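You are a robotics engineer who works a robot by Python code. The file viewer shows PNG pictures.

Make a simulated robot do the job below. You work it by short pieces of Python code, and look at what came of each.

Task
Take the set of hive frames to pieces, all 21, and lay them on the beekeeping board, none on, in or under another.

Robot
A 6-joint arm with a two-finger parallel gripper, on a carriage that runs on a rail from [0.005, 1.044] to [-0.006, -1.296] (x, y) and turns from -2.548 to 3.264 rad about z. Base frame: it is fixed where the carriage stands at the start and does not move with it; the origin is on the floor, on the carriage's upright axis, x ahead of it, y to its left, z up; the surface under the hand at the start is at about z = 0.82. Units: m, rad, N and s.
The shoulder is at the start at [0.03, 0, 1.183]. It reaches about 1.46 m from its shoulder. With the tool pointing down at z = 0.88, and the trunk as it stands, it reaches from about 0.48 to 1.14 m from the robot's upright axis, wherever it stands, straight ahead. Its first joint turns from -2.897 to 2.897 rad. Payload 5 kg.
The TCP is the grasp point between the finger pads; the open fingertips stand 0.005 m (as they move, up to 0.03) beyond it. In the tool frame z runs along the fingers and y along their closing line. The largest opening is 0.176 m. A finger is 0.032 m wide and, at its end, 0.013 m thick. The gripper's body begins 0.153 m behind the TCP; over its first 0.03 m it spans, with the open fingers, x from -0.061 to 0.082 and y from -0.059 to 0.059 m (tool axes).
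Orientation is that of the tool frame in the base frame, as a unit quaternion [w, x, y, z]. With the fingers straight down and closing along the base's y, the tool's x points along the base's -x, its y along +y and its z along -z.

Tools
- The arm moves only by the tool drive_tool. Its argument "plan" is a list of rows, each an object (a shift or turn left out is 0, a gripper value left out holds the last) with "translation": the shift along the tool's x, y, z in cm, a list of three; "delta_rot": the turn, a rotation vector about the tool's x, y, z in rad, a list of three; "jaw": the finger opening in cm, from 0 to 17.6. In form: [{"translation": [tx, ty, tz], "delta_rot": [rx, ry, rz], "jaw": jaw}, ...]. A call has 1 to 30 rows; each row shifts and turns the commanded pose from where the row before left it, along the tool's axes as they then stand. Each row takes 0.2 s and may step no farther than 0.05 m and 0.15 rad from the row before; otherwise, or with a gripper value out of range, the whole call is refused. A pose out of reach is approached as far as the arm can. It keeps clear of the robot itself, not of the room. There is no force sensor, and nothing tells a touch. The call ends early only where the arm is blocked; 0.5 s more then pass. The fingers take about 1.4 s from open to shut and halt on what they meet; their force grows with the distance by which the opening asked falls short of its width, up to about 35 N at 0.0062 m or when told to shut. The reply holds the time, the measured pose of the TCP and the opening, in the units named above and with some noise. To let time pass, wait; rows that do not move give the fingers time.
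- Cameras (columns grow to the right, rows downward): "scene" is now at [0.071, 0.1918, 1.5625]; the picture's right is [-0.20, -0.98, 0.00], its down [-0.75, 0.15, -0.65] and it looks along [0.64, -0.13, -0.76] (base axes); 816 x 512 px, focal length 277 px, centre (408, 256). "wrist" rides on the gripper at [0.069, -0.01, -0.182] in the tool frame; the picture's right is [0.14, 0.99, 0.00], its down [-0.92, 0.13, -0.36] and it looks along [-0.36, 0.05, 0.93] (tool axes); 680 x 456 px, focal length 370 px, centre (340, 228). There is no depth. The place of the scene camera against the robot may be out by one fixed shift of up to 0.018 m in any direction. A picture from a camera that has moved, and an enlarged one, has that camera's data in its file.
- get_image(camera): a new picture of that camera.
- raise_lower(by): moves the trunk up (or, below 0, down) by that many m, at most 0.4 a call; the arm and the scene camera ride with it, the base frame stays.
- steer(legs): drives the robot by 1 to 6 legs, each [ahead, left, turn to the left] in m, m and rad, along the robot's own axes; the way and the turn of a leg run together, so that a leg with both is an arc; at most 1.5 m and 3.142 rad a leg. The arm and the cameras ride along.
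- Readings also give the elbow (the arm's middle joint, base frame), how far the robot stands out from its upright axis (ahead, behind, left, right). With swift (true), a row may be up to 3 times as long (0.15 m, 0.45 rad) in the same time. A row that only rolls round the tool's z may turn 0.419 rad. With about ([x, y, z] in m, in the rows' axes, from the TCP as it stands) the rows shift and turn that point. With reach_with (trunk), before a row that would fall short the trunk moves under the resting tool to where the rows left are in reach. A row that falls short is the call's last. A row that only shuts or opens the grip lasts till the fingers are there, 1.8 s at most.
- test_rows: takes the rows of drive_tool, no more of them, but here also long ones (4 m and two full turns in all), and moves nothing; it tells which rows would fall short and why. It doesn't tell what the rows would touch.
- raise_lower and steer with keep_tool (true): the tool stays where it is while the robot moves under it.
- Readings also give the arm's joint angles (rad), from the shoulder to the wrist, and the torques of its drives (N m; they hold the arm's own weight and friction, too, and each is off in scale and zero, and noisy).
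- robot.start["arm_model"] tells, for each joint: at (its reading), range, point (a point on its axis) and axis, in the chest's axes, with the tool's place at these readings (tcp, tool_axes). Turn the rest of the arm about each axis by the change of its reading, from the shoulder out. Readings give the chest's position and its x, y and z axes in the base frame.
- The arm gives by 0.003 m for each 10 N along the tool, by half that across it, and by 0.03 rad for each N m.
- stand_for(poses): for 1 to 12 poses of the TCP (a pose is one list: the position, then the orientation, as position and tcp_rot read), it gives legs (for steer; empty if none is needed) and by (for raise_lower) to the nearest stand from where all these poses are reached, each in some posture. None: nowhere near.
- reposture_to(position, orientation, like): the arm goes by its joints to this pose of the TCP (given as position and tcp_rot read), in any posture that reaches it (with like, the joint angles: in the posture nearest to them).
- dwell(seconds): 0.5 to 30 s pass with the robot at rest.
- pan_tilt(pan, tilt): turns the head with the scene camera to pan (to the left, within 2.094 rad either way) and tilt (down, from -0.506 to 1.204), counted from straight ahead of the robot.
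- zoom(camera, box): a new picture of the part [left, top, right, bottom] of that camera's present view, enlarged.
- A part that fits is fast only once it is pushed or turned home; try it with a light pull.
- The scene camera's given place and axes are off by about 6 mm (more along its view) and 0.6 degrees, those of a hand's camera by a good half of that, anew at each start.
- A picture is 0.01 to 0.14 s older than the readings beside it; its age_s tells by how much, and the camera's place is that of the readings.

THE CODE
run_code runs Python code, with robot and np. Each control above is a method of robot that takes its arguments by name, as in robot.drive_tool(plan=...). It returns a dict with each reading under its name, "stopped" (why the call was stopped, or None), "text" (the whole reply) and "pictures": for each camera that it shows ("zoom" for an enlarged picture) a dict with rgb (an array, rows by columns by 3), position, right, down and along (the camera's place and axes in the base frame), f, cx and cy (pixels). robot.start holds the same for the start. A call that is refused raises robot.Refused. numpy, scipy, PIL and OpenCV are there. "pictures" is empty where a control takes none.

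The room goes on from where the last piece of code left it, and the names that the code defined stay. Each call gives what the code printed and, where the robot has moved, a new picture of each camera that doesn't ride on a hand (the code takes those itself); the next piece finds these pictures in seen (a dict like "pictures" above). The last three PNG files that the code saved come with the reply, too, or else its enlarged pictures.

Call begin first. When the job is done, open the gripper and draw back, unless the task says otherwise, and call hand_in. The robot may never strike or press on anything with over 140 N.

Request:
begin()

```text
The code runs in /workdir/runs/start0.
time: 0.0
position: [0.7746, 0.0598, 1.1908]
tcp_rot: [0.0, -0.001, 1.0, 0.0]
width: 0.1759
joint angles: [-0.08, 0.461, 0.0, 1.689, 0.0, 0.99, 0.08]
joint torques: [2.47, -48.87, 0.26, -20.71, -0.44, 0.89, 0.09]
elbow: [0.3553, 0.0244, 1.7462]
trunk travel left (down, up): [-0.15, 0.2]
robot x, y, heading: [0.0006, -0.0028, 0.002]
stands out: [0.836, 0.247, 1.275, 1.527]
chest position: [0.0002, -0.0008, 1.1824]
chest axes: [[1.0, 0.0, 0.0], [0.0, 1.0, 0.0], [0.0, 0.0, 1.0]]
head pan, tilt: [-0.197, 0.866]
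at 0 s; pictures: scene
```

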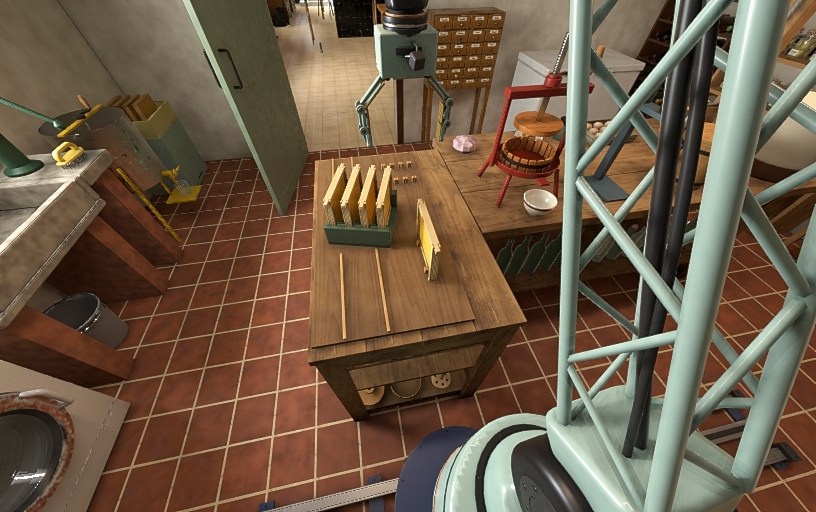

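```python
print(robot.start.keys())
print(robot.start['text'])
print(robot.start['arm_model'])
from PIL import Image
def save(p,name):
    Image.fromarray(p['rgb']).save(name)
r=robot.zoom(camera='scene',box=[290,130,530,360])
print(r['text'], r['pictures'].keys())
save(r['pictures']['zoom'],'z1.png')
r=robot.get_image(camera='wrist')
save(r['pictures']['wrist'],'w1.png')
print({k:v for k,v in r['pictures']['wrist'].items() if k!='rgb'})
r=robot.zoom(camera='scene',box=[315,150,451,290])
save(r['pictures']['zoom'],'z2.png')
```

```text
dict_keys(['stopped', 'text', 'time', 'position', 'tcp_rot', 'width', 'joint angles', 'joint torques', 'elbow', 'trunk travel left (down, up)', 'robot x, y, heading', 'stands out', 'chest position', 'chest axes', 'head pan, tilt', 'pictures', 'arm_model'])
time: 0.0
position: [0.7746, 0.0598, 1.1908]
tcp_rot: [0.0, -0.001, 1.0, 0.0]
width: 0.1759
joint angles: [-0.08, 0.461, 0.0, 1.689, 0.0, 0.99, 0.08]
joint torques: [2.47, -48.87, 0.26, -20.71, -0.44, 0.89, 0.09]
elbow: [0.3553, 0.0244, 1.7462]
trunk travel left (down, up): [-0.15, 0.2]
robot x, y, heading: [0.0006, -0.0028, 0.002]
stands out: [0.836, 0.247, 1.275, 1.527]
chest position: [0.0002, -0.0008, 1.1824]
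chest axes: [[1.0, 0.0, 0.0], [0.0, 1.0, 0.0], [0.0, 0.0, 1.0]]
head pan, tilt: [-0.197, 0.866]
{'at': [-0.08011, 0.46112, 0.0, 1.69018, 0.0, 0.9903, 0.08011], 'range': [[-2.86234, 2.86234], [-1.46608, 2.05949], [0.0, 0.0], [0.03491, 2.56563], [-2.86234, 2.86234], [-2.00713, 2.00713], [-3.00197, 3.00197]], 'point': [[0.03, 0.0, -0.178], [0.03, 0.0, 0.0], [0.1164, 0.0069, 0.1745], [0.3583, 0.0264, 0.5618], [0.5083, 0.0384, 0.5168], [0.7749, 0.0599, 0.3414], [0.7749, 0.0599, 0.2714]], 'axis': [[0.0, 0.0, -1.0], [-0.0801, 0.9968, 0.0], [0.0, 0.0, 0.0], [-0.0801, 0.9968, 0.0], [0.8335, 0.067, -0.5484], [-0.0802, 0.9968, -0.0001], [0.0, -0.0001, -1.0]], 'slides': [False, False, False, False, False, False, False], 'tcp': [0.7749, 0.0598, 0.0084], 'tool_axes': [[-1.0, -0.0001, 0.0], [-0.0001, 1.0, -0.0001], [0.0, -0.0001, -1.0]]}
2.23 times; it has an f, cx and cy of its own dict_keys(['zoom'])
{'position': array([0.7067, 0.0515, 1.3738]), 'right': array([-1.395e-01,  9.902e-01,  6.000e-04]), 'down': array([0.9231, 0.1298, 0.362 ]), 'along': array([ 0.3584,  0.0511, -0.9321]), 'f': 369.6, 'cx': 340.0, 'cy': 228.0, 'age_s': 0.08}
at 0 s; pictures: z1.png, w1.png, z2.png
```

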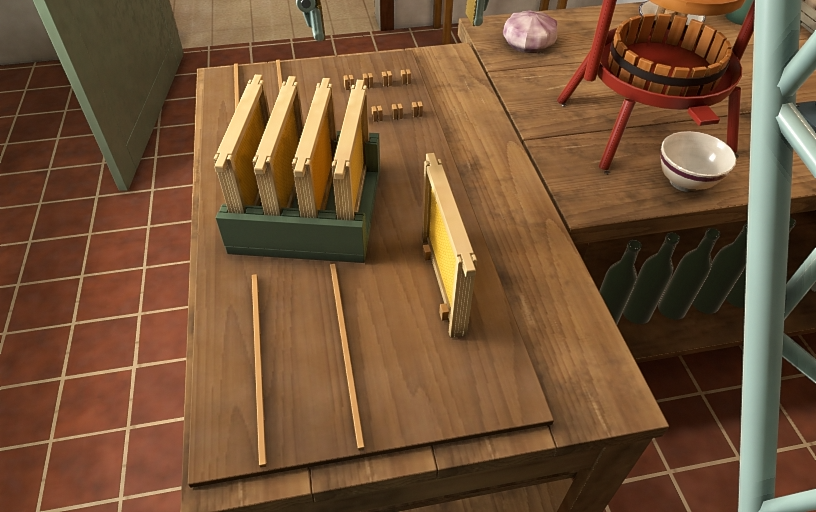

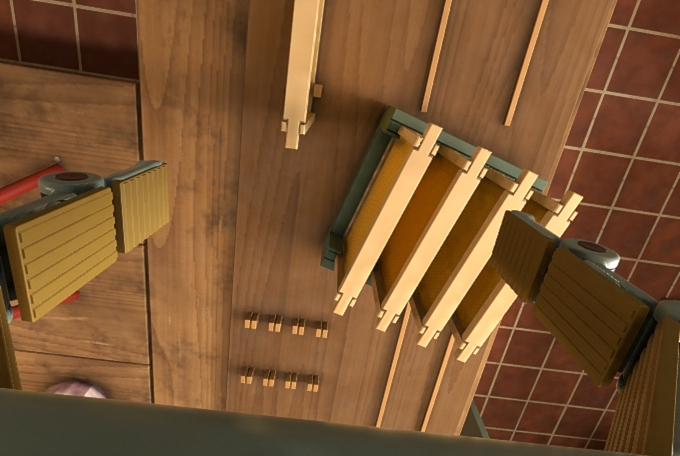

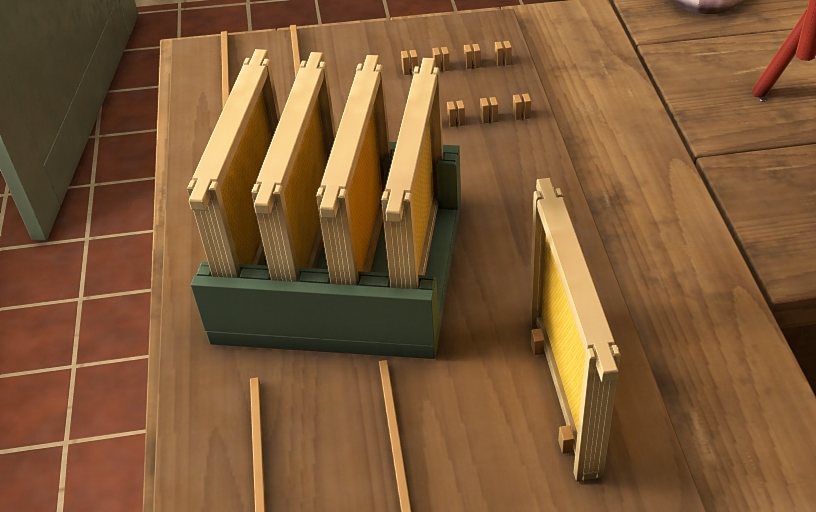

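```python
r=robot.zoom(camera='scene',box=[395,190,475,290]); save(r['pictures']['zoom'],'z1.png');print(r['text'])
r=robot.zoom(camera='wrist',box=[310,95,590,365]); save(r['pictures']['zoom'],'z2.png');print(r['text'])
r=robot.zoom(camera='wrist',box=[225,300,345,400]); save(r['pictures']['zoom'],'z3.png');print(r['text'])
print({k:v for k,v in r['pictures']['zoom'].items() if k!='rgb'})
```

```text
5.12 times; it has an f, cx and cy of its own
1.69 times; it has an f, cx and cy of its own
4.56 times; it has an f, cx and cy of its own
{'position': array([0.7067, 0.0515, 1.3738]), 'right': array([-1.395e-01,  9.902e-01,  6.000e-04]), 'down': array([0.9231, 0.1298, 0.362 ]), 'along': array([ 0.3584,  0.0511, -0.9321]), 'f': 1685.5, 'cx': 590.8, 'cy': -328.3, 'age_s': 0.08}
at 0 s; pictures: z1.png, z2.png, z3.png
```

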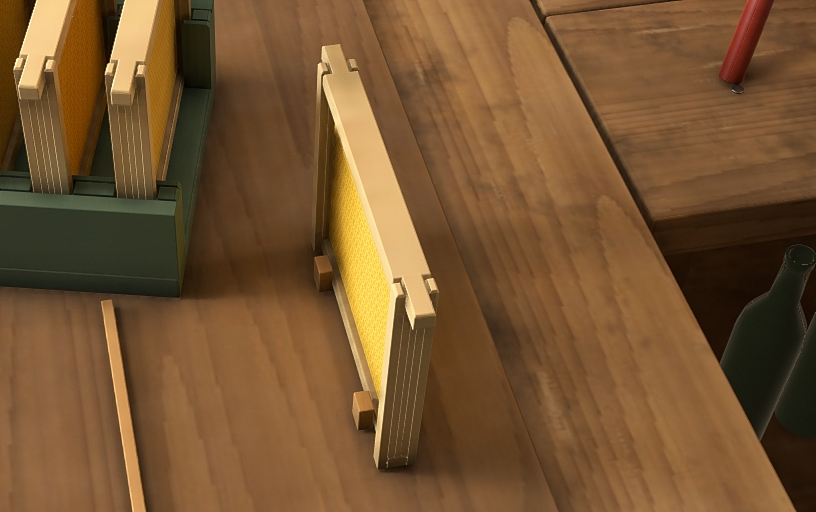

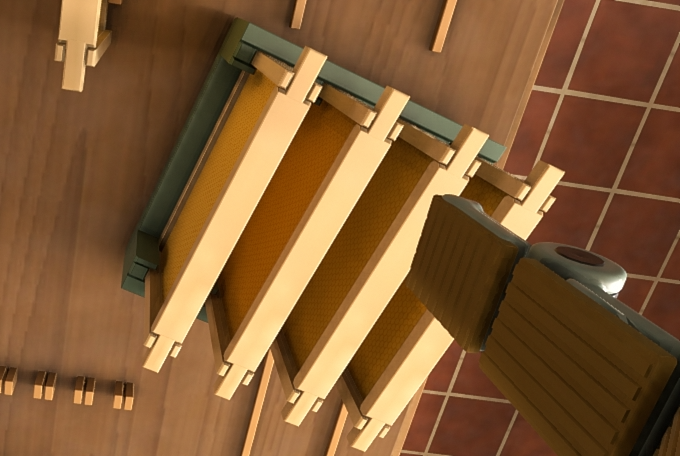

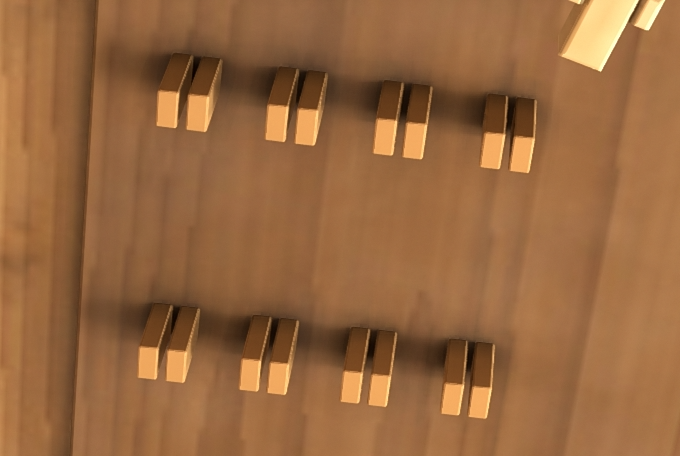

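```python
import numpy as np, pickle, os, time
from scipy.spatial.transform import Rotation as Rot
from PIL import Image, ImageDraw
np.set_printoptions(precision=4,suppress=True,linewidth=160)
def ray(p,u,v):
    d=np.array(p['along'])+np.array(p['right'])*(u-p['cx'])/p['f']+np.array(p['down'])*(v-p['cy'])/p['f']
    return np.array(p['position']),d/np.linalg.norm(d)
def onz(p,u,v,z):
    o,d=ray(p,u,v); return o+d*(z-o[2])/d[2]
def proj(p,X):
    X=np.asarray(X,float)-np.array(p['position'])
    z=X@np.array(p['along'])
    return np.stack([p['cx']+p['f']*(X@np.array(p['right']))/z,p['cy']+p['f']*(X@np.array(p['down']))/z],-1)
def tri(obs):
    A=np.zeros((3,3));b=np.zeros(3)
    for p,u,v in obs:
        o,d=ray(p,u,v);M=np.eye(3)-np.outer(d,d);A+=M;b+=M@o
    X=np.linalg.solve(A,b)
    return X,[np.round(proj(p,X)-[u,v],1) for p,u,v in obs]
S0=robot.start['pictures']['scene']
W0=robot.get_image(camera='wrist')['pictures']['wrist']
print('board corners',[onz(S0,*uv,0.82) for uv in [(309,348),(475,320),(316,160),(413,151)]])
print('table corners',[onz(S0,*uv,0.81) for uv in [(527,321),(437,149)]])
for n,uv in dict(stripA1=(426,110),stripB1=(508,124),clip1=(251,325),clip4=(321,333),clip5=(247,380),clip8=(312,387)).items(): print(n,onz(W0,*uv,0.83))
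Z2=robot.zoom(camera='scene',box=[315,150,451,290])['pictures']['zoom']
print(tri([(W0,291,148),(Z2,543,181)]))
print(tri([(W0,340,313),(Z2,429,59)]))
print(tri([(W0,435,126),(Z2,394,212)]))
print(tri([(W0,576,194),(Z2,197,202)]))
print(tri([(W0,463,360),(Z2,261,51)]))
print(tri([(W0,426,110),(Z2,383,362)]))
print(tri([(W0,508,124),(Z2,254,379)]))
```

```text
board corners [array([0.4192, 0.3991, 0.82  ]), array([ 0.4102, -0.0766,  0.82  ]), array([1.3966, 0.3948, 0.82  ]), array([ 1.387 , -0.0972,  0.82  ])]
table corners [array([ 0.3814, -0.2305,  0.81  ]), array([ 1.3999, -0.2301,  0.81  ])]
stripA1 [0.7229 0.1761 0.83  ]
stripB1 [0.7252 0.296  0.83  ]
clip1 [ 1.1187 -0.0481  0.83  ]
clip4 [1.1184 0.0758 0.83  ]
clip5 [ 1.2434 -0.0489  0.83  ]
clip8 [1.2433 0.0739 0.83  ]
(array([0.7731, 0.0116, 0.9954]), [array([0.6, 0.2]), array([0.7, 0. ])])
(array([0.9437, 0.086 , 1.022 ]), [array([0.8, 0.5]), array([1. , 0.4])])
(array([0.7308, 0.1472, 1.016 ]), [array([2.1, 1. ]), array([2.5, 0.7])])
(array([0.7773, 0.3068, 1.0129]), [array([3.4, 2.1]), array([3.8, 2.5])])
(array([0.9936, 0.2437, 1.0179]), [array([1.8, 1.8]), array([2.3, 2. ])])
(array([0.7227, 0.1736, 0.8449]), [array([0.6, 0.3]), array([0.9, 0.2])])
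(array([0.7257, 0.2932, 0.8426]), [array([1.9, 0.9]), array([2.8, 1.1])])
at 0 s; pictures: 009_zoom.png
```

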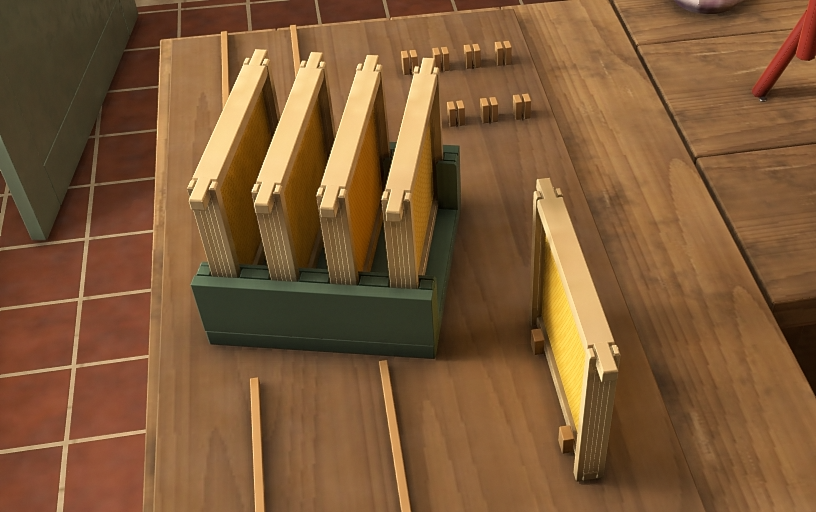

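```python
def q2R(q): return Rot.from_quat([q[1],q[2],q[3],q[0]]).as_matrix()
def R2q(R):
    q=Rot.from_matrix(R).as_quat(); return [float(q[3]),float(q[0]),float(q[1]),float(q[2])]
R0=np.diag([-1.,1.,-1.])
def Rz(a): return Rot.from_rotvec([0,0,a]).as_matrix()
def Ry(a): return Rot.from_rotvec([0,a,0]).as_matrix()
def Rx(a): return Rot.from_rotvec([a,0,0]).as_matrix()
class St: pass
st=St()
st.p=np.array([0.7749,0.0598,1.1908]); st.R=R0.copy(); st.jaw=17.6; st.last=robot.start
def meas(r=None):
    r=r or st.last
    return np.array(r['position']),q2R(r['tcp_rot'])
def show(r=None):
    r=r or st.last
    p,R=meas(r)
    print('t',r['time'],'p',p,'err mm',np.round((p-st.p)*1000,1),'rot err',np.round(Rot.from_matrix(R@st.R.T).as_rotvec(),3),'w',r['width'],'stop',r['stopped'])
def mkrows(p0,R0_,p1,R1,step=0.04,astep=0.12,jaw=None,n=None):
    rv=Rot.from_matrix(R0_.T@R1).as_rotvec()
    if n is None: n=max(1,int(np.ceil(max(np.linalg.norm(p1-p0)/step,np.linalg.norm(rv)/astep)-1e-9)))
    rows=[];R=R0_.copy()
    dR=Rot.from_rotvec(rv/n).as_matrix()
    for i in range(n):
        row={'translation':[float(x) for x in R.T@(p1-p0)/n*100],'delta_rot':[float(x) for x in rv/n]}
        if jaw is not None: row['jaw']=float(jaw)
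        rows.append(row);R=R@dR
    return rows
def runrows(rows,**kw):
    r=None
    for i in range(0,len(rows),30):
        ch=rows[i:i+30]
        r=robot.drive_tool(plan=ch,**kw); st.last=r
        for row in ch:
            st.p=st.p+st.R@np.array(row.get('translation',[0,0,0]))/100
            st.R=st.R@Rot.from_rotvec(row.get('delta_rot',[0,0,0])).as_matrix()
            if 'jaw' in row: st.jaw=row['jaw']
        if r['stopped']:
            print('STOPPED',r['stopped'],r['text']); st.p,st.R=meas(r); raise RuntimeError('stopped')
    return r
def goto(p=None,R=None,step=0.04,astep=0.12,jaw=None,quiet=False,**kw):
    p=st.p if p is None else np.array(p,float); R=st.R if R is None else R
    r=runrows(mkrows(st.p,st.R,p,R,step,astep,jaw),**kw)
    if not quiet: show()
    return r
def test(p,R=None):
    R=st.R if R is None else R
    return robot.test_rows(plan=mkrows(st.p,st.R,np.array(p,float),R,n=1))['text']
def wimg(name=None):
    r=robot.get_image(camera='wrist'); p=r['pictures']['wrist']; st.last=r if 'position' in r else st.last
    if name: save(p,name)
    return p
def zoom(cam,box,name=None):
    p=robot.zoom(camera=cam,box=[int(b) for b in box])['pictures']['zoom']
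    if name: save(p,name)
    return p
r=robot.get_image(camera='wrist');print(r.keys(), r['text'])
for i in range(4):
    r=robot.dwell(seconds=0.5); print(r['position'],r['tcp_rot'],r['width'],r['joint torques'])
print(test([0.65,0.1,1.12]))
print(test([1.25,0.1,0.88]))
r=goto([0.66,0.06,1.15])
print(r['text'],r['pictures'].keys())
W1=wimg('w1.png')
```

```text
dict_keys(['stopped', 'text', 'taken', 'pictures']) taken
[0.7746, 0.0598, 1.1908] [0.0, -0.001, 1.0, 0.0] 0.1759 [2.26, -48.65, 0.18, -21.31, -0.41, 0.82, 0.15]
[0.7746, 0.0598, 1.1908] [0.0, -0.001, 1.0, 0.0] 0.1759 [2.27, -48.31, 0.5, -21.48, -0.43, 0.83, 0.13]
[0.7746, 0.0598, 1.1908] [0.0, -0.001, 1.0, 0.0] 0.1759 [2.38, -48.97, 0.6, -21.1, -0.34, 0.83, 0.07]
[0.7746, 0.0598, 1.1908] [0.0, -0.001, 1.0, 0.0] 0.1759 [2.21, -49.0, 0.55, -21.11, -0.43, 0.79, 0.15]
every row is in reach
would fall short: row 1 (row 1: the arm is stretched; short by 0.124 m and 0.0 rad; no clear posture reaches the last pose from here; with reach_with the robot looks for a place from which the rows are in reach)
t 3.3 p [0.6625 0.0599 1.1501] err mm [ 2.5 -0.1  0.1] rot err [ 0.    -0.008  0.002] w 0.1759 stop None
time: 3.3
position: [0.6625, 0.0599, 1.1501]
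tcp_rot: [0.004, -0.001, 1.0, 0.0]
width: 0.1759
joint angles: [-0.096, 0.347, 0.0, 1.997, -0.002, 0.789, 0.096]
joint torques: [2.33, -41.08, 0.26, -18.1, -0.35, 0.32, 0.13]
elbow: [0.2919, 0.0214, 1.779]
joints allow a turn about the tool's z of: [2.793, -2.967]
trunk travel left (down, up): [-0.15, 0.2]
robot x, y, heading: [0.0006, -0.0028, 0.002]
stands out: [0.721, 0.247, 1.275, 1.527]
chest position: [0.0004, -0.0008, 1.1824]
chest axes: [[1.0, 0.0, -0.0002], [0.0, 1.0, 0.0], [0.0002, 0.0, 1.0]]
head pan, tilt: [-0.197, 0.866] dict_keys([])
at 3 s; pictures: scene, w1.png
```

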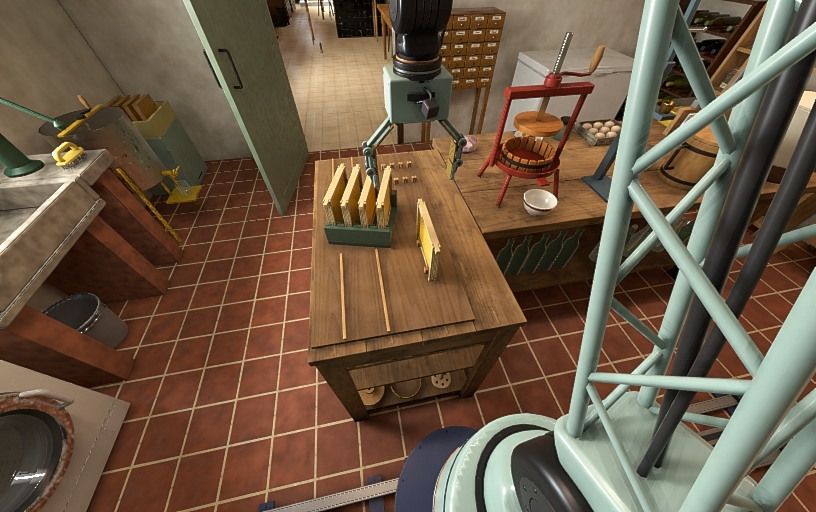

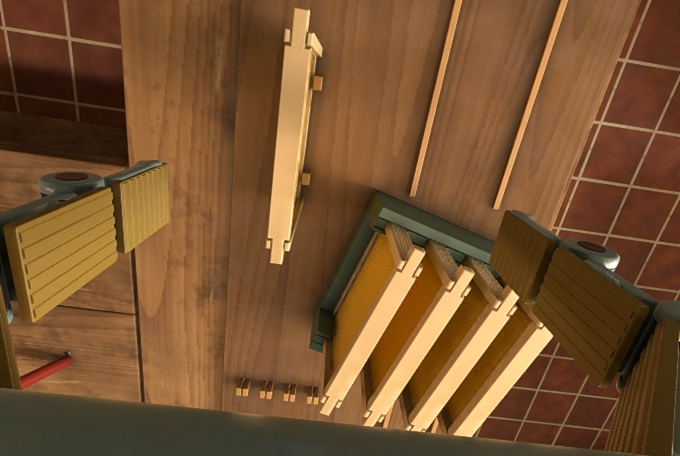

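```python
Za=zoom('wrist',[250,0,365,110],'z1.png')
Zb=zoom('wrist',[240,165,355,275],'z2.png')
Zc=zoom('wrist',[350,180,530,320],'z3.png')
```

```text
at 3 s; pictures: z1.png, z2.png, z3.png
```

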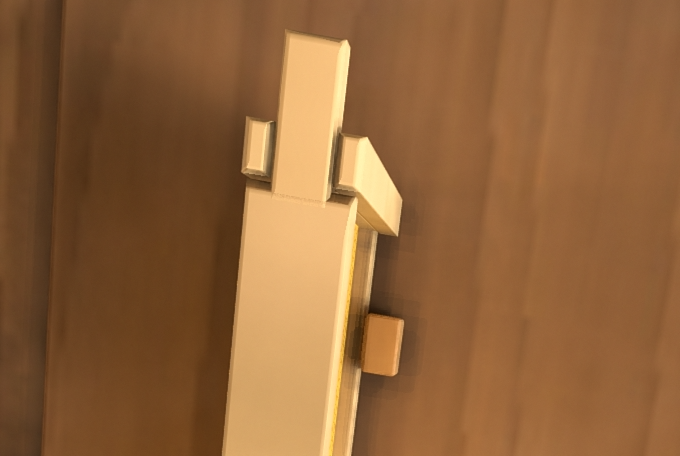

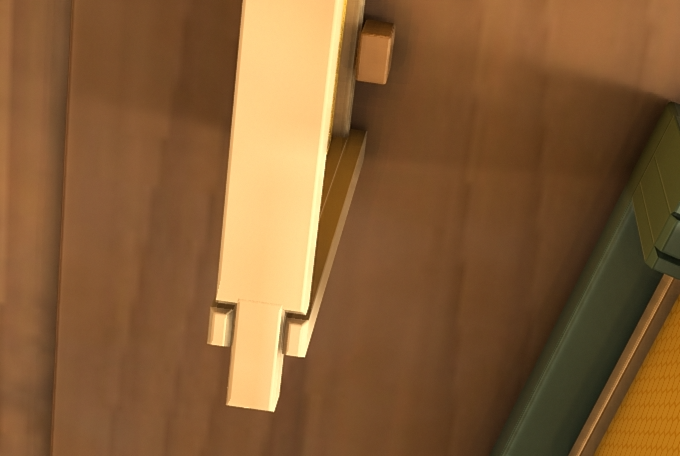

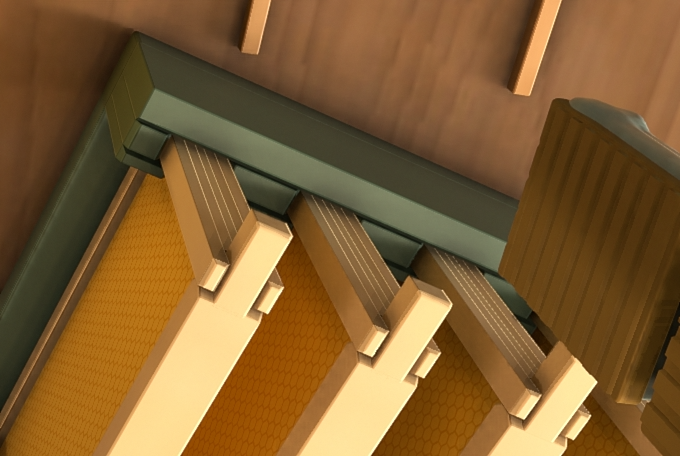

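```python
views=[]
def snap(name=None,wait=0.5):
    r=robot.dwell(seconds=wait); st.last=r
    p=robot.get_image(camera='wrist')['pictures']['wrist']
    p=dict(p); p['tp'],p['tR']=meas(r); p['w']=r['width']; p['q']=r['joint angles']
    if name: save(p,name)
    return p
def Rt(yaw=0,pitch=0,roll=0):
    # yaw about base z; pitch>0: fingers lean to point forward (+x at yaw 0); roll about tool x
    return Rz(yaw)@Ry(-pitch)@R0@Rx(roll)
print(Rt(0,0.3)[:,2])
views.append(snap())
for P,R in [([0.78,0.2,1.14],Rt(0)),([0.9,0.2,1.14],Rt(-0.3)),([0.92,0.15,1.14],Rt(0.8)),([0.88,0.15,1.14],Rt(1.57)),([0.85,0.12,1.14],Rt(1.3,0.4))]:
    goto(P,R); views.append(snap('v%d.png'%len(views)))
```

```text
[ 0.2955  0.     -0.9553]
t 5.9 p [0.7789 0.1982 1.1437] err mm [-1.1 -1.8  3.7] rot err [ 0.    -0.002  0.   ] w 0.1759 stop None
t 8.1 p [0.8976 0.2001 1.1419] err mm [-2.4  0.1  1.9] rot err [-0.    -0.002  0.003] w 0.1759 stop None
t 10.9 p [0.9191 0.1503 1.1423] err mm [-0.9  0.3  2.3] rot err [0.004 0.002 0.006] w 0.1759 stop None
t 13.3 p [0.8792 0.1505 1.1421] err mm [-0.8  0.5  2.1] rot err [ 0.003 -0.003  0.001] w 0.1759 stop None
t 15.2 p [0.8513 0.1198 1.1397] err mm [ 1.3 -0.2 -0.3] rot err [-0.002 -0.001 -0.003] w 0.1757 stop None
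at 16 s; pictures: scene, v3.png, v4.png, v5.png
```

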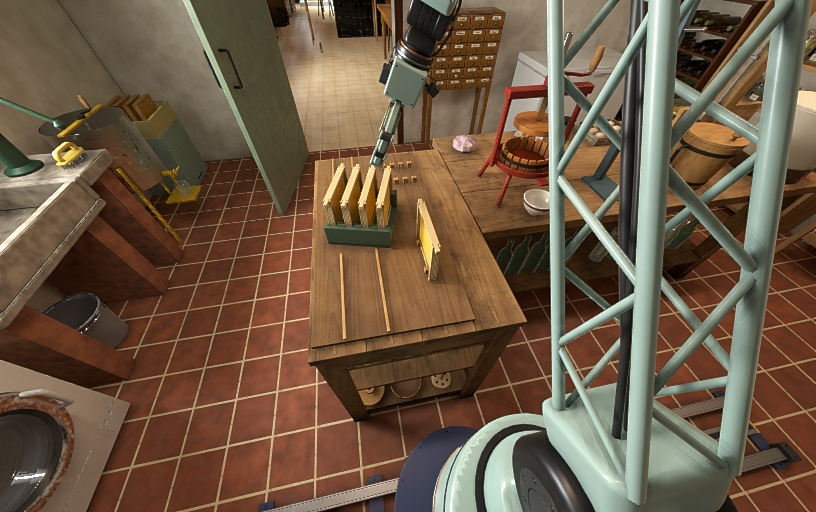

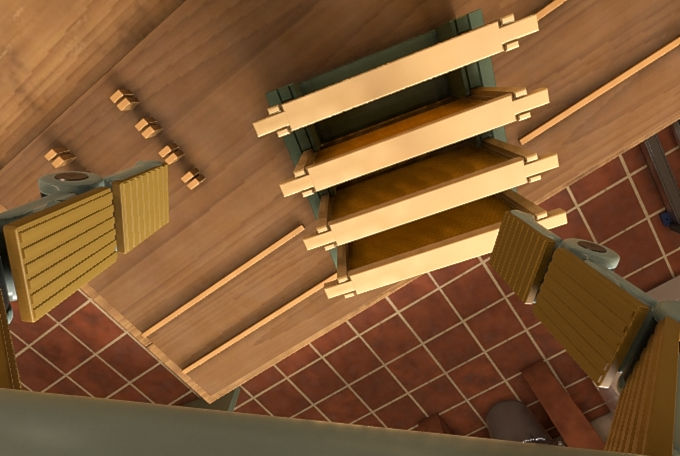

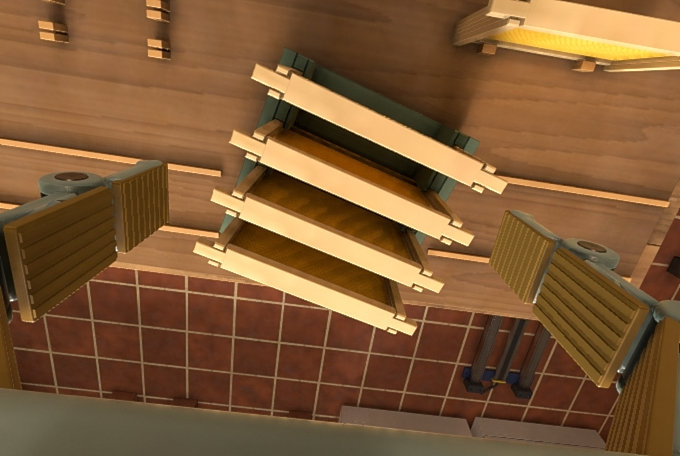

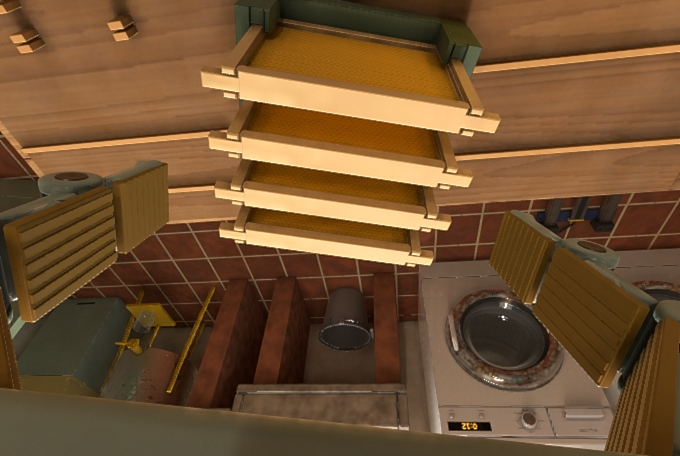

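```python
goto([0.84,0.03,1.06],Rt(1.27,0.5)); views.append(snap('v6.png')); show()
Zs=zoom('wrist',[160,0,520,240],'z1.png')
```

```text
t 16.9 p [0.8401 0.0307 1.0614] err mm [0.1 0.7 1.4] rot err [ 0.008  0.004 -0.001] w 0.1761 stop None
t 17.4 p [0.8401 0.0308 1.0612] err mm [0.1 0.8 1.2] rot err [-0.001  0.003 -0.003] w 0.1761 stop None
at 17 s; pictures: scene, v6.png, z1.png
```

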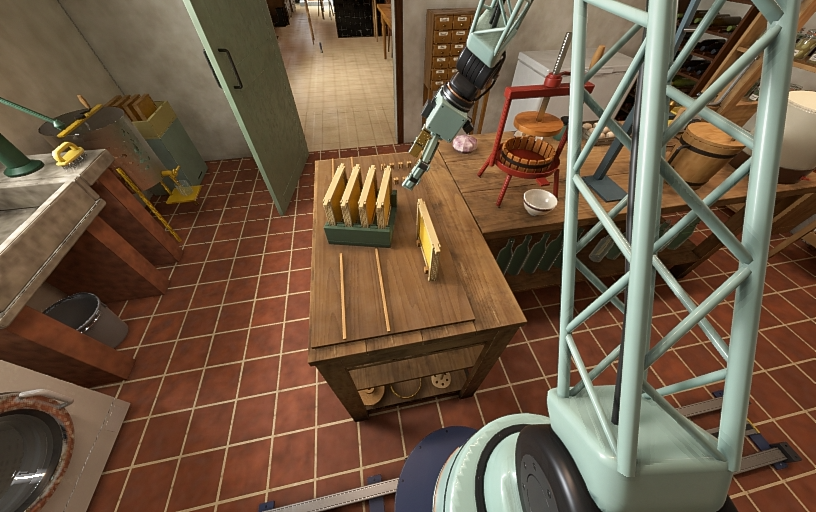

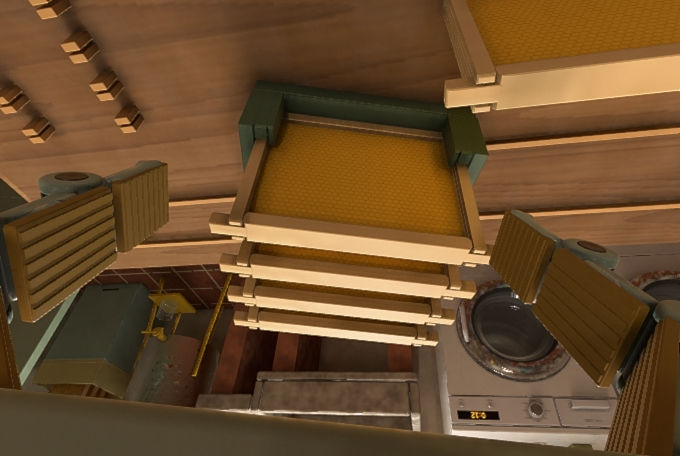

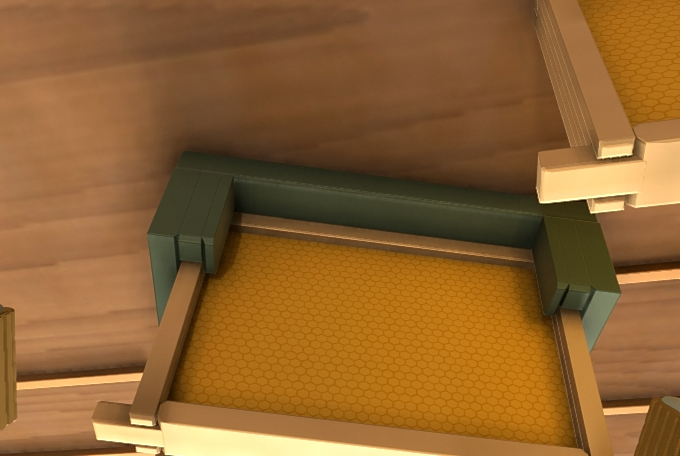

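```python
lst=[([0.9,0.05,1.14],Rt(1.27,0.0)),([1.05,0.1,1.12],Rt(1.57,-0.2)),([1.05,0.15,1.12],Rt(2.4,0.0)),([1.0,0.15,1.12],Rt(0.7,0.0)),([1.05,0.15,1.1],Rt(0,0.1)),([1.05,0.2,1.12],Rt(-0.8,0.0)),([0.9,0.25,1.14],Rt(-1.6,0.0)),([0.7,0.2,1.14],Rt(-1.57,-0.2)),([0.65,0.2,1.14],Rt(-0.6,-0.3)),([0.62,0.15,1.12],Rt(0,0.0))]
for P,R in lst:
    t=test(P,R)
    if not t.startswith('every'): print(P,t); continue
    goto(P,R); views.append(snap('v%d.png'%len(views),wait=0.8)); show()
def sheet(ps,name,cols=3,sc=1.0):
    ims=[Image.fromarray(p['rgb']) if isinstance(p,dict) else p for p in ps]
    ims=[i.resize((int(i.width*sc),int(i.height*sc))) for i in ims]
    w=max(i.width for i in ims);h=max(i.height for i in ims)
    rows=(len(ims)+cols-1)//cols
    S=Image.new('RGB',(w*cols,h*rows))
    for k,i in enumerate(ims): S.paste(i,((k%cols)*w,(k//cols)*h))
    S.save(name)
sheet(views[7:],'sheet.png',3,0.7)
```

```text
t 18.8 p [0.9019 0.0501 1.1403] err mm [1.9 0.1 0.3] rot err [-0.002 -0.001 -0.003] w 0.1761 stop None
t 19.6 p [0.9019 0.0502 1.14  ] err mm [ 1.9  0.2 -0. ] rot err [-0.003 -0.002 -0.003] w 0.1761 stop None
t 20.9 p [1.0509 0.099  1.1229] err mm [ 0.9 -1.   2.9] rot err [ 0.     0.006 -0.007] w 0.1761 stop None
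t 21.7 p [1.051  0.0988 1.1234] err mm [ 1.  -1.2  3.4] rot err [ 0.    -0.002 -0.008] w 0.1761 stop None
t 23.9 p [1.0491 0.149  1.121 ] err mm [-0.9 -1.   1. ] rot err [-0.002 -0.006 -0.001] w 0.1761 stop None
t 24.7 p [1.0491 0.149  1.121 ] err mm [-0.9 -1.   1. ] rot err [-0.001 -0.004 -0.001] w 0.1761 stop None
t 28.2 p [0.9987 0.1489 1.1214] err mm [-1.3 -1.1  1.4] rot err [-0.001  0.002 -0.004] w 0.1761 stop None
t 29.0 p [0.9988 0.1491 1.1213] err mm [-1.2 -0.9  1.3] rot err [-0.002  0.006  0.   ] w 0.1761 stop None
t 30.5 p [1.0507 0.1488 1.1014] err mm [ 0.7 -1.2  1.4] rot err [ 0.     0.004 -0.002] w 0.1761 stop None
t 31.3 p [1.0506 0.1488 1.1014] err mm [ 0.6 -1.2  1.4] rot err [-0.    -0.002  0.004] w 0.1761 stop None
t 33.2 p [1.0513 0.1981 1.1207] err mm [ 1.3 -1.9  0.7] rot err [-0.003 -0.001 -0.007] w 0.1761 stop None
t 34.0 p [1.0513 0.1981 1.1206] err mm [ 1.3 -1.9  0.6] rot err [-0.001  0.003 -0.001] w 0.1761 stop None
t 35.9 p [0.8989 0.2491 1.1426] err mm [-1.1 -0.9  2.6] rot err [ 0.003 -0.     0.001] w 0.1761 stop None
t 36.7 p [0.8988 0.2492 1.1426] err mm [-1.2 -0.8  2.6] rot err [ 0.003 -0.     0.001] w 0.1761 stop None
t 39.0 p [0.7012 0.1993 1.1413] err mm [ 1.2 -0.7  1.3] rot err [-0.003  0.004  0.001] w 0.1761 stop None
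t 39.8 p [0.701  0.1993 1.1415] err mm [ 1.  -0.7  1.5] rot err [-0.003  0.004  0.001] w 0.1761 stop None
t 42.6 p [0.6496 0.1988 1.1405] err mm [-0.4 -1.2  0.5] rot err [-0.003 -0.003  0.001] w 0.1761 stop None
t 43.4 p [0.6498 0.1989 1.1405] err mm [-0.2 -1.1  0.5] rot err [-0.003 -0.001  0.001] w 0.1761 stop None
t 45.3 p [0.619  0.1506 1.1212] err mm [-1.   0.6  1.2] rot err [0.002 0.    0.002] w 0.1761 stop None
t 46.1 p [0.6189 0.1508 1.1207] err mm [-1.1  0.8  0.7] rot err [0.002 0.    0.002] w 0.1761 stop None
at 46 s; pictures: scene, v15.png, v16.png, sheet.png
```

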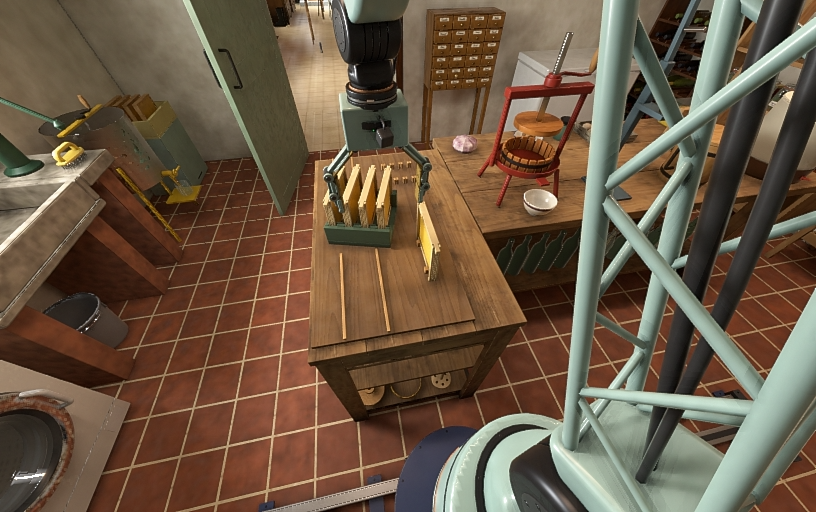

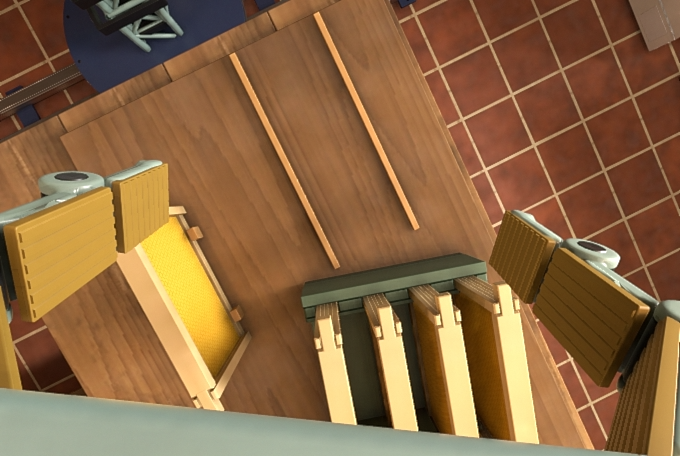

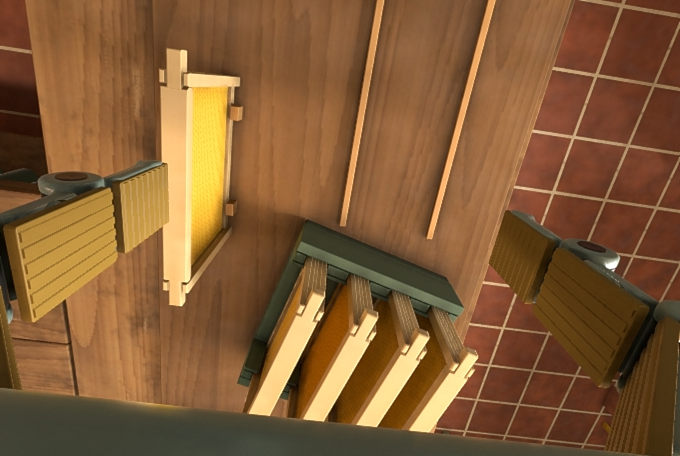

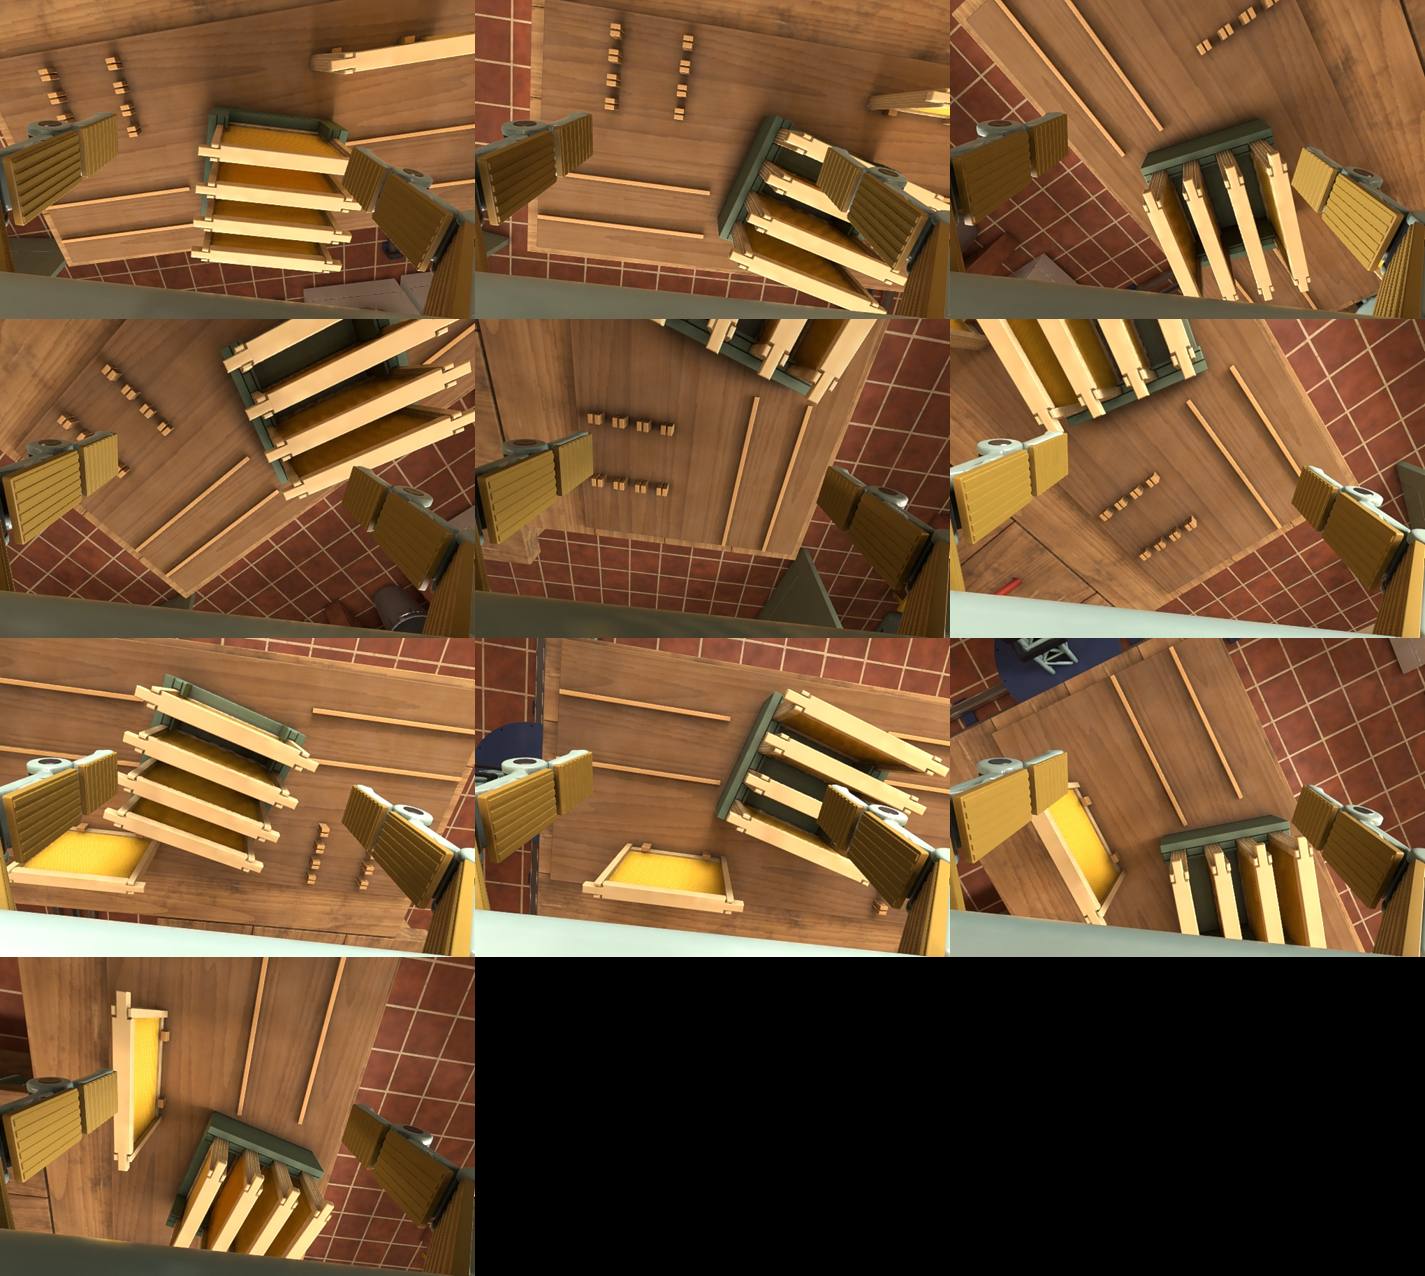

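```python
def camR(p):
    M=np.stack([p['right'],p['down'],p['along']],1); u,s,vt=np.linalg.svd(M); return u@vt
am=robot.start['arm_model']
def fk(q,chest=None):
    T=np.eye(4)
    for i in range(7):
        a=np.array(am['axis'][i]); 
        if np.linalg.norm(a)<0.5: continue
        a=a/np.linalg.norm(a); pt=np.array(am['point'][i])
        R=Rot.from_rotvec(a*(q[i]-am['at'][i])).as_matrix()
        Ti=np.eye(4);Ti[:3,:3]=R;Ti[:3,3]=pt-R@pt
        T=T@Ti
    p=T[:3,:3]@np.array(am['tcp'])+T[:3,3]; R=T[:3,:3]@np.array(am['tool_axes']).T
    return p+(np.array([0.0002,-0.0008,1.1824]) if chest is None else chest),R
Rc0=views[0]['tR'].T@camR(views[0])
for p in views:
    pf,Rf=fk(p['q'])
    print(p['tR'].T@(p['position']-p['tp']),np.round(Rot.from_matrix(Rc0.T@p['tR'].T@camR(p)).as_rotvec(),4),'| fk',np.round((pf-p['tp'])*1000,1),np.round(Rot.from_matrix(Rf.T@p['tR']).as_rotvec(),4),np.round(Rot.from_matrix(Rc0.T@Rf.T@camR(p)).as_rotvec(),4),Rf.T@(p['position']-pf))
```

```text
[ 0.0696 -0.0098 -0.1805] [-0. -0.  0.] | fk [-1.2 -1.2 -1.8] [-0.0001 -0.0024  0.0001] [-0.0024 -0.0002  0.    ] [ 0.0688 -0.0087 -0.1821]
[ 0.0672 -0.0093 -0.1817] [ 0.0005 -0.0015 -0.0005] | fk [ 1.1 -1.4  0.1] [ 0.0001 -0.0014  0.0001] [-0.0009 -0.0018 -0.0005] [ 0.0686 -0.0079 -0.1815]
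[ 0.0659 -0.0092 -0.1812] [ 0.0003 -0.0004 -0.0017] | fk [ 0.3 -2.1 -0.1] [-0.0006 -0.0023  0.0002] [-0.002  -0.0002 -0.0014] [ 0.0672 -0.0073 -0.1812]
[ 0.0686 -0.0094 -0.1806] [ 0.0006 -0.0013  0.0002] | fk [ 0.3 -1.3 -1.5] [-0.0023  0.0001 -0.0001] [0.0004 0.0008 0.0009] [ 0.0679 -0.0087 -0.1821]
[ 0.0691 -0.011  -0.1809] [-0.0008  0.0015 -0.0028] | fk [ 1.1  0.1 -0.1] [-0.0017 -0.0012  0.0045] [-0.0022  0.0013  0.0019] [ 0.0694 -0.0099 -0.1809]
[ 0.0698 -0.0093 -0.1811] [-0.0033  0.0015 -0.0006] | fk [-0.4 -1.4  0.3] [-0.0002  0.0018  0.0012] [-0.0016  0.0015  0.0007] [ 0.0683 -0.0093 -0.1805]
[ 0.0699 -0.0114 -0.1816] [-0.001  -0.0009  0.0002] | fk [ 1.3 -1.3  0.1] [0.0009 0.0019 0.0012] [ 0.001  -0.0019  0.0011] [ 0.0688 -0.0095 -0.1812]
[ 0.0691 -0.0103 -0.1814] [-0.0028 -0.0007  0.0004] | fk [-0.6 -1.2  0.6] [-0.0011  0.0011 -0.0014] [-0.0019  0.001  -0.0005] [ 0.0675 -0.0107 -0.1808]
[ 0.0679 -0.01   -0.1809] [-0.0032  0.0005 -0.0021] | fk [-0.8  0.5 -0.4] [0.0002 0.0013 0.0036] [-0.0019 -0.0007  0.0012] [ 0.0683 -0.0105 -0.1812]
[ 0.0686 -0.0105 -0.1811] [ 0.0003 -0.0002  0.0007] | fk [ 0.7  0.3 -0.7] [ 0.0014 -0.0003 -0.001 ] [ 0.0003 -0.0011 -0.0008] [ 0.0683 -0.0096 -0.1819]
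[ 0.068  -0.0113 -0.1813] [-0.0021 -0.0016  0.0003] | fk [ 0.2 -0.1  0.3] [-0.002   0.0017  0.0003] [-0.0007  0.0004  0.0014] [ 0.0678 -0.0114 -0.1812]
[ 0.0682 -0.0099 -0.1814] [ 0.0018  0.0002 -0.0003] | fk [-0.2 -0.6 -1.2] [-0.001  -0.0032 -0.0014] [-0.0014  0.0012 -0.0014] [ 0.0685 -0.0096 -0.1824]
[ 0.0681 -0.0079 -0.1817] [ 0.0003  0.0008 -0.0006] | fk [-0.6 -0.5 -0.8] [-0.0003 -0.0007 -0.0018] [-0.0004  0.0016 -0.0022] [ 0.0682 -0.0073 -0.1824]
[ 0.0678 -0.009  -0.1806] [-0.0013 -0.0006 -0.001 ] | fk [ 0.5 -0.9 -1.3] [ 0.0008 -0.0001  0.0018] [-0.0013 -0.002   0.0004] [ 0.0687 -0.0093 -0.1819]
[ 0.0686 -0.0098 -0.1812] [0.0004 0.0009 0.0005] | fk [-0.3 -0.7 -0.4] [ 0.0034 -0.0008 -0.0012] [ 0.0001 -0.002  -0.0019] [ 0.0695 -0.009  -0.1815]
[ 0.0681 -0.0093 -0.1814] [0.0003 0.0016 0.0006] | fk [ 0.1 -1.2 -0.8] [ 0.0014  0.0001 -0.0021] [ 0.0005  0.0011 -0.0019] [ 0.069  -0.0083 -0.1819]
[ 0.0681 -0.0094 -0.1828] [ 0.001  -0.0001  0.0011] | fk [-0.5 -0.7  0.9] [-0.0005 -0.0018 -0.0001] [-0.0009  0.0001  0.001 ] [ 0.0679 -0.0088 -0.1818]
at 46 s; pictures: none, as the robot has not moved
```

```python
import cv2
from scipy.optimize import least_squares
from scipy.sparse import lil_matrix
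gm=np.full((456,680),255,np.uint8)
cv2.fillPoly(gm,[np.array([(0,195),(35,165),(175,152),(178,228),(120,275),(25,330),(30,385),(680,425),(680,456),(0,456)]),np.array([(500,203),(625,238),(680,290),(680,456),(595,440),(600,392),(483,270)])],0)
gm[385:]=0
sift=cv2.SIFT_create(nfeatures=4000,contrastThreshold=0.01)
def feats(p):
    g=cv2.cvtColor(p['rgb'],cv2.COLOR_RGB2GRAY); g=cv2.createCLAHE(2.0,(8,8)).apply(g)
    k,d=sift.detectAndCompute(g,gm)
    pts=np.array([x.pt for x in k])+0.5-0.25
    d=np.sqrt(d/(d.sum(1,keepdims=True)+1e-6))
    return pts,d.astype(np.float32)
F=[feats(p) for p in views]
print([len(f[0]) for f in F])
def rays(p,uv):
    d=np.c_[(uv[:,0]-p['cx'])/p['f'],(uv[:,1]-p['cy'])/p['f'],np.ones(len(uv))]@camR(p).T
    return d/np.linalg.norm(d,axis=1,keepdims=True)
def tri2(pa,ua,pb,ub):
    da,db=rays(pa,ua),rays(pb,ub);oa,ob=np.array(pa['position']),np.array(pb['position'])
    w=oa-ob;b=(da*db).sum(1);d=da@w;e=db@w;den=1-b*b+1e-12
    s=(b*e-d)/den;t=(e-b*d)/den
    X=(oa+s[:,None]*da+ob+t[:,None]*db)/2
    err=np.linalg.norm(proj(pa,X)-ua,axis=1)+np.linalg.norm(proj(pb,X)-ub,axis=1)
    return X,err,s,t
pairs=[]
bf=cv2.BFMatcher()
for i in range(len(views)):
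    for j in range(i+1,len(views)):
        m=bf.knnMatch(F[i][1],F[j][1],k=2)
        m=[a for a,b in m if a.distance<0.75*b.distance]
        if len(m)<6: continue
        ua=F[i][0][[a.queryIdx for a in m]];ub=F[j][0][[a.trainIdx for a in m]]
        X,err,s,t=tri2(views[i],ua,views[j],ub)
        ok=(err<12)&(s>0.1)&(t>0.1)&(X[:,2]>0.78)&(X[:,2]<1.04)
        if ok.sum()>=8: pairs.append((i,j,ua[ok],ub[ok]))
print([(i,j,len(a)) for i,j,a,b in pairs])
```

```text
[2780, 2481, 2383, 2952, 2584, 2388, 2156, 2676, 2996, 2899, 2841, 2701, 2911, 2645, 2496, 2614, 2714]
[(0, 1, 164), (0, 2, 81), (0, 3, 74), (0, 4, 48), (0, 5, 36), (0, 6, 23), (0, 7, 105), (0, 8, 178), (0, 9, 154), (0, 10, 13), (0, 11, 46), (0, 12, 49), (0, 13, 83), (0, 14, 166), (0, 15, 181), (0, 16, 394), (1, 2, 249), (1, 3, 142), (1, 4, 31), (1, 5, 28), (1, 6, 14), (1, 7, 77), (1, 8, 78), (1, 9, 41), (1, 10, 107), (1, 11, 60), (1, 12, 100), (1, 13, 78), (1, 14, 28), (1, 15, 100), (1, 16, 106), (2, 3, 175), (2, 4, 43), (2, 5, 24), (2, 6, 12), (2, 7, 73), (2, 8, 96), (2, 9, 49), (2, 10, 174), (2, 11, 129), (2, 12, 243), (2, 13, 126), (2, 14, 36), (2, 15, 18), (2, 16, 28), (3, 4, 130), (3, 5, 114), (3, 6, 44), (3, 7, 219), (3, 8, 140), (3, 9, 103), (3, 10, 382), (3, 11, 129), (3, 12, 140), (3, 13, 72), (3, 14, 49), (3, 15, 48), (3, 16, 94), (4, 5, 100), (4, 6, 45), (4, 7, 113), (4, 8, 76), (4, 9, 57), (4, 10, 96), (4, 11, 39), (4, 12, 33), (4, 13, 33), (4, 14, 47), (4, 15, 64), (4, 16, 68), (5, 6, 94), (5, 7, 79), (5, 8, 26), (5, 9, 22), (5, 10, 42), (5, 11, 22), (5, 12, 17), (5, 13, 13), (5, 14, 20), (5, 15, 35), (5, 16, 45), (6, 7, 37), (6, 8, 13), (6, 9, 23), (6, 10, 31), (6, 11, 9), (6, 12, 10), (6, 14, 11), (6, 15, 15), (6, 16, 15), (7, 8, 206), (7, 9, 131), (7, 10, 200), (7, 11, 92), (7, 12, 79), (7,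 13, 35), (7, 14, 71), (7, 15, 55), (7, 16, 86), (8, 9, 327), (8, 10, 172), (8, 11, 152), (8, 12, 156), (8, 13, 50), (8, 14, 47), (8, 15, 49), (8, 16, 99), (9, 10, 111), (9, 11, 108), (9, 12, 129), (9, 13, 57), (9, 14, 33), (9, 15, 16), (9, 16, 70), (10, 11, 200), (10, 12, 196), (10, 13, 63), (10, 14, 14), (10, 16, 10), (11, 12, 247), (11, 13, 61), (11, 14, 12), (11, 16, 26), (12, 13, 178), (12, 14, 26), (12, 16, 20), (13, 14, 91), (13, 15, 73), (13, 16, 77), (14, 15, 212), (14, 16, 179), (15, 16, 235)]
at 46 s; pictures: none, as the robot has not moved
```

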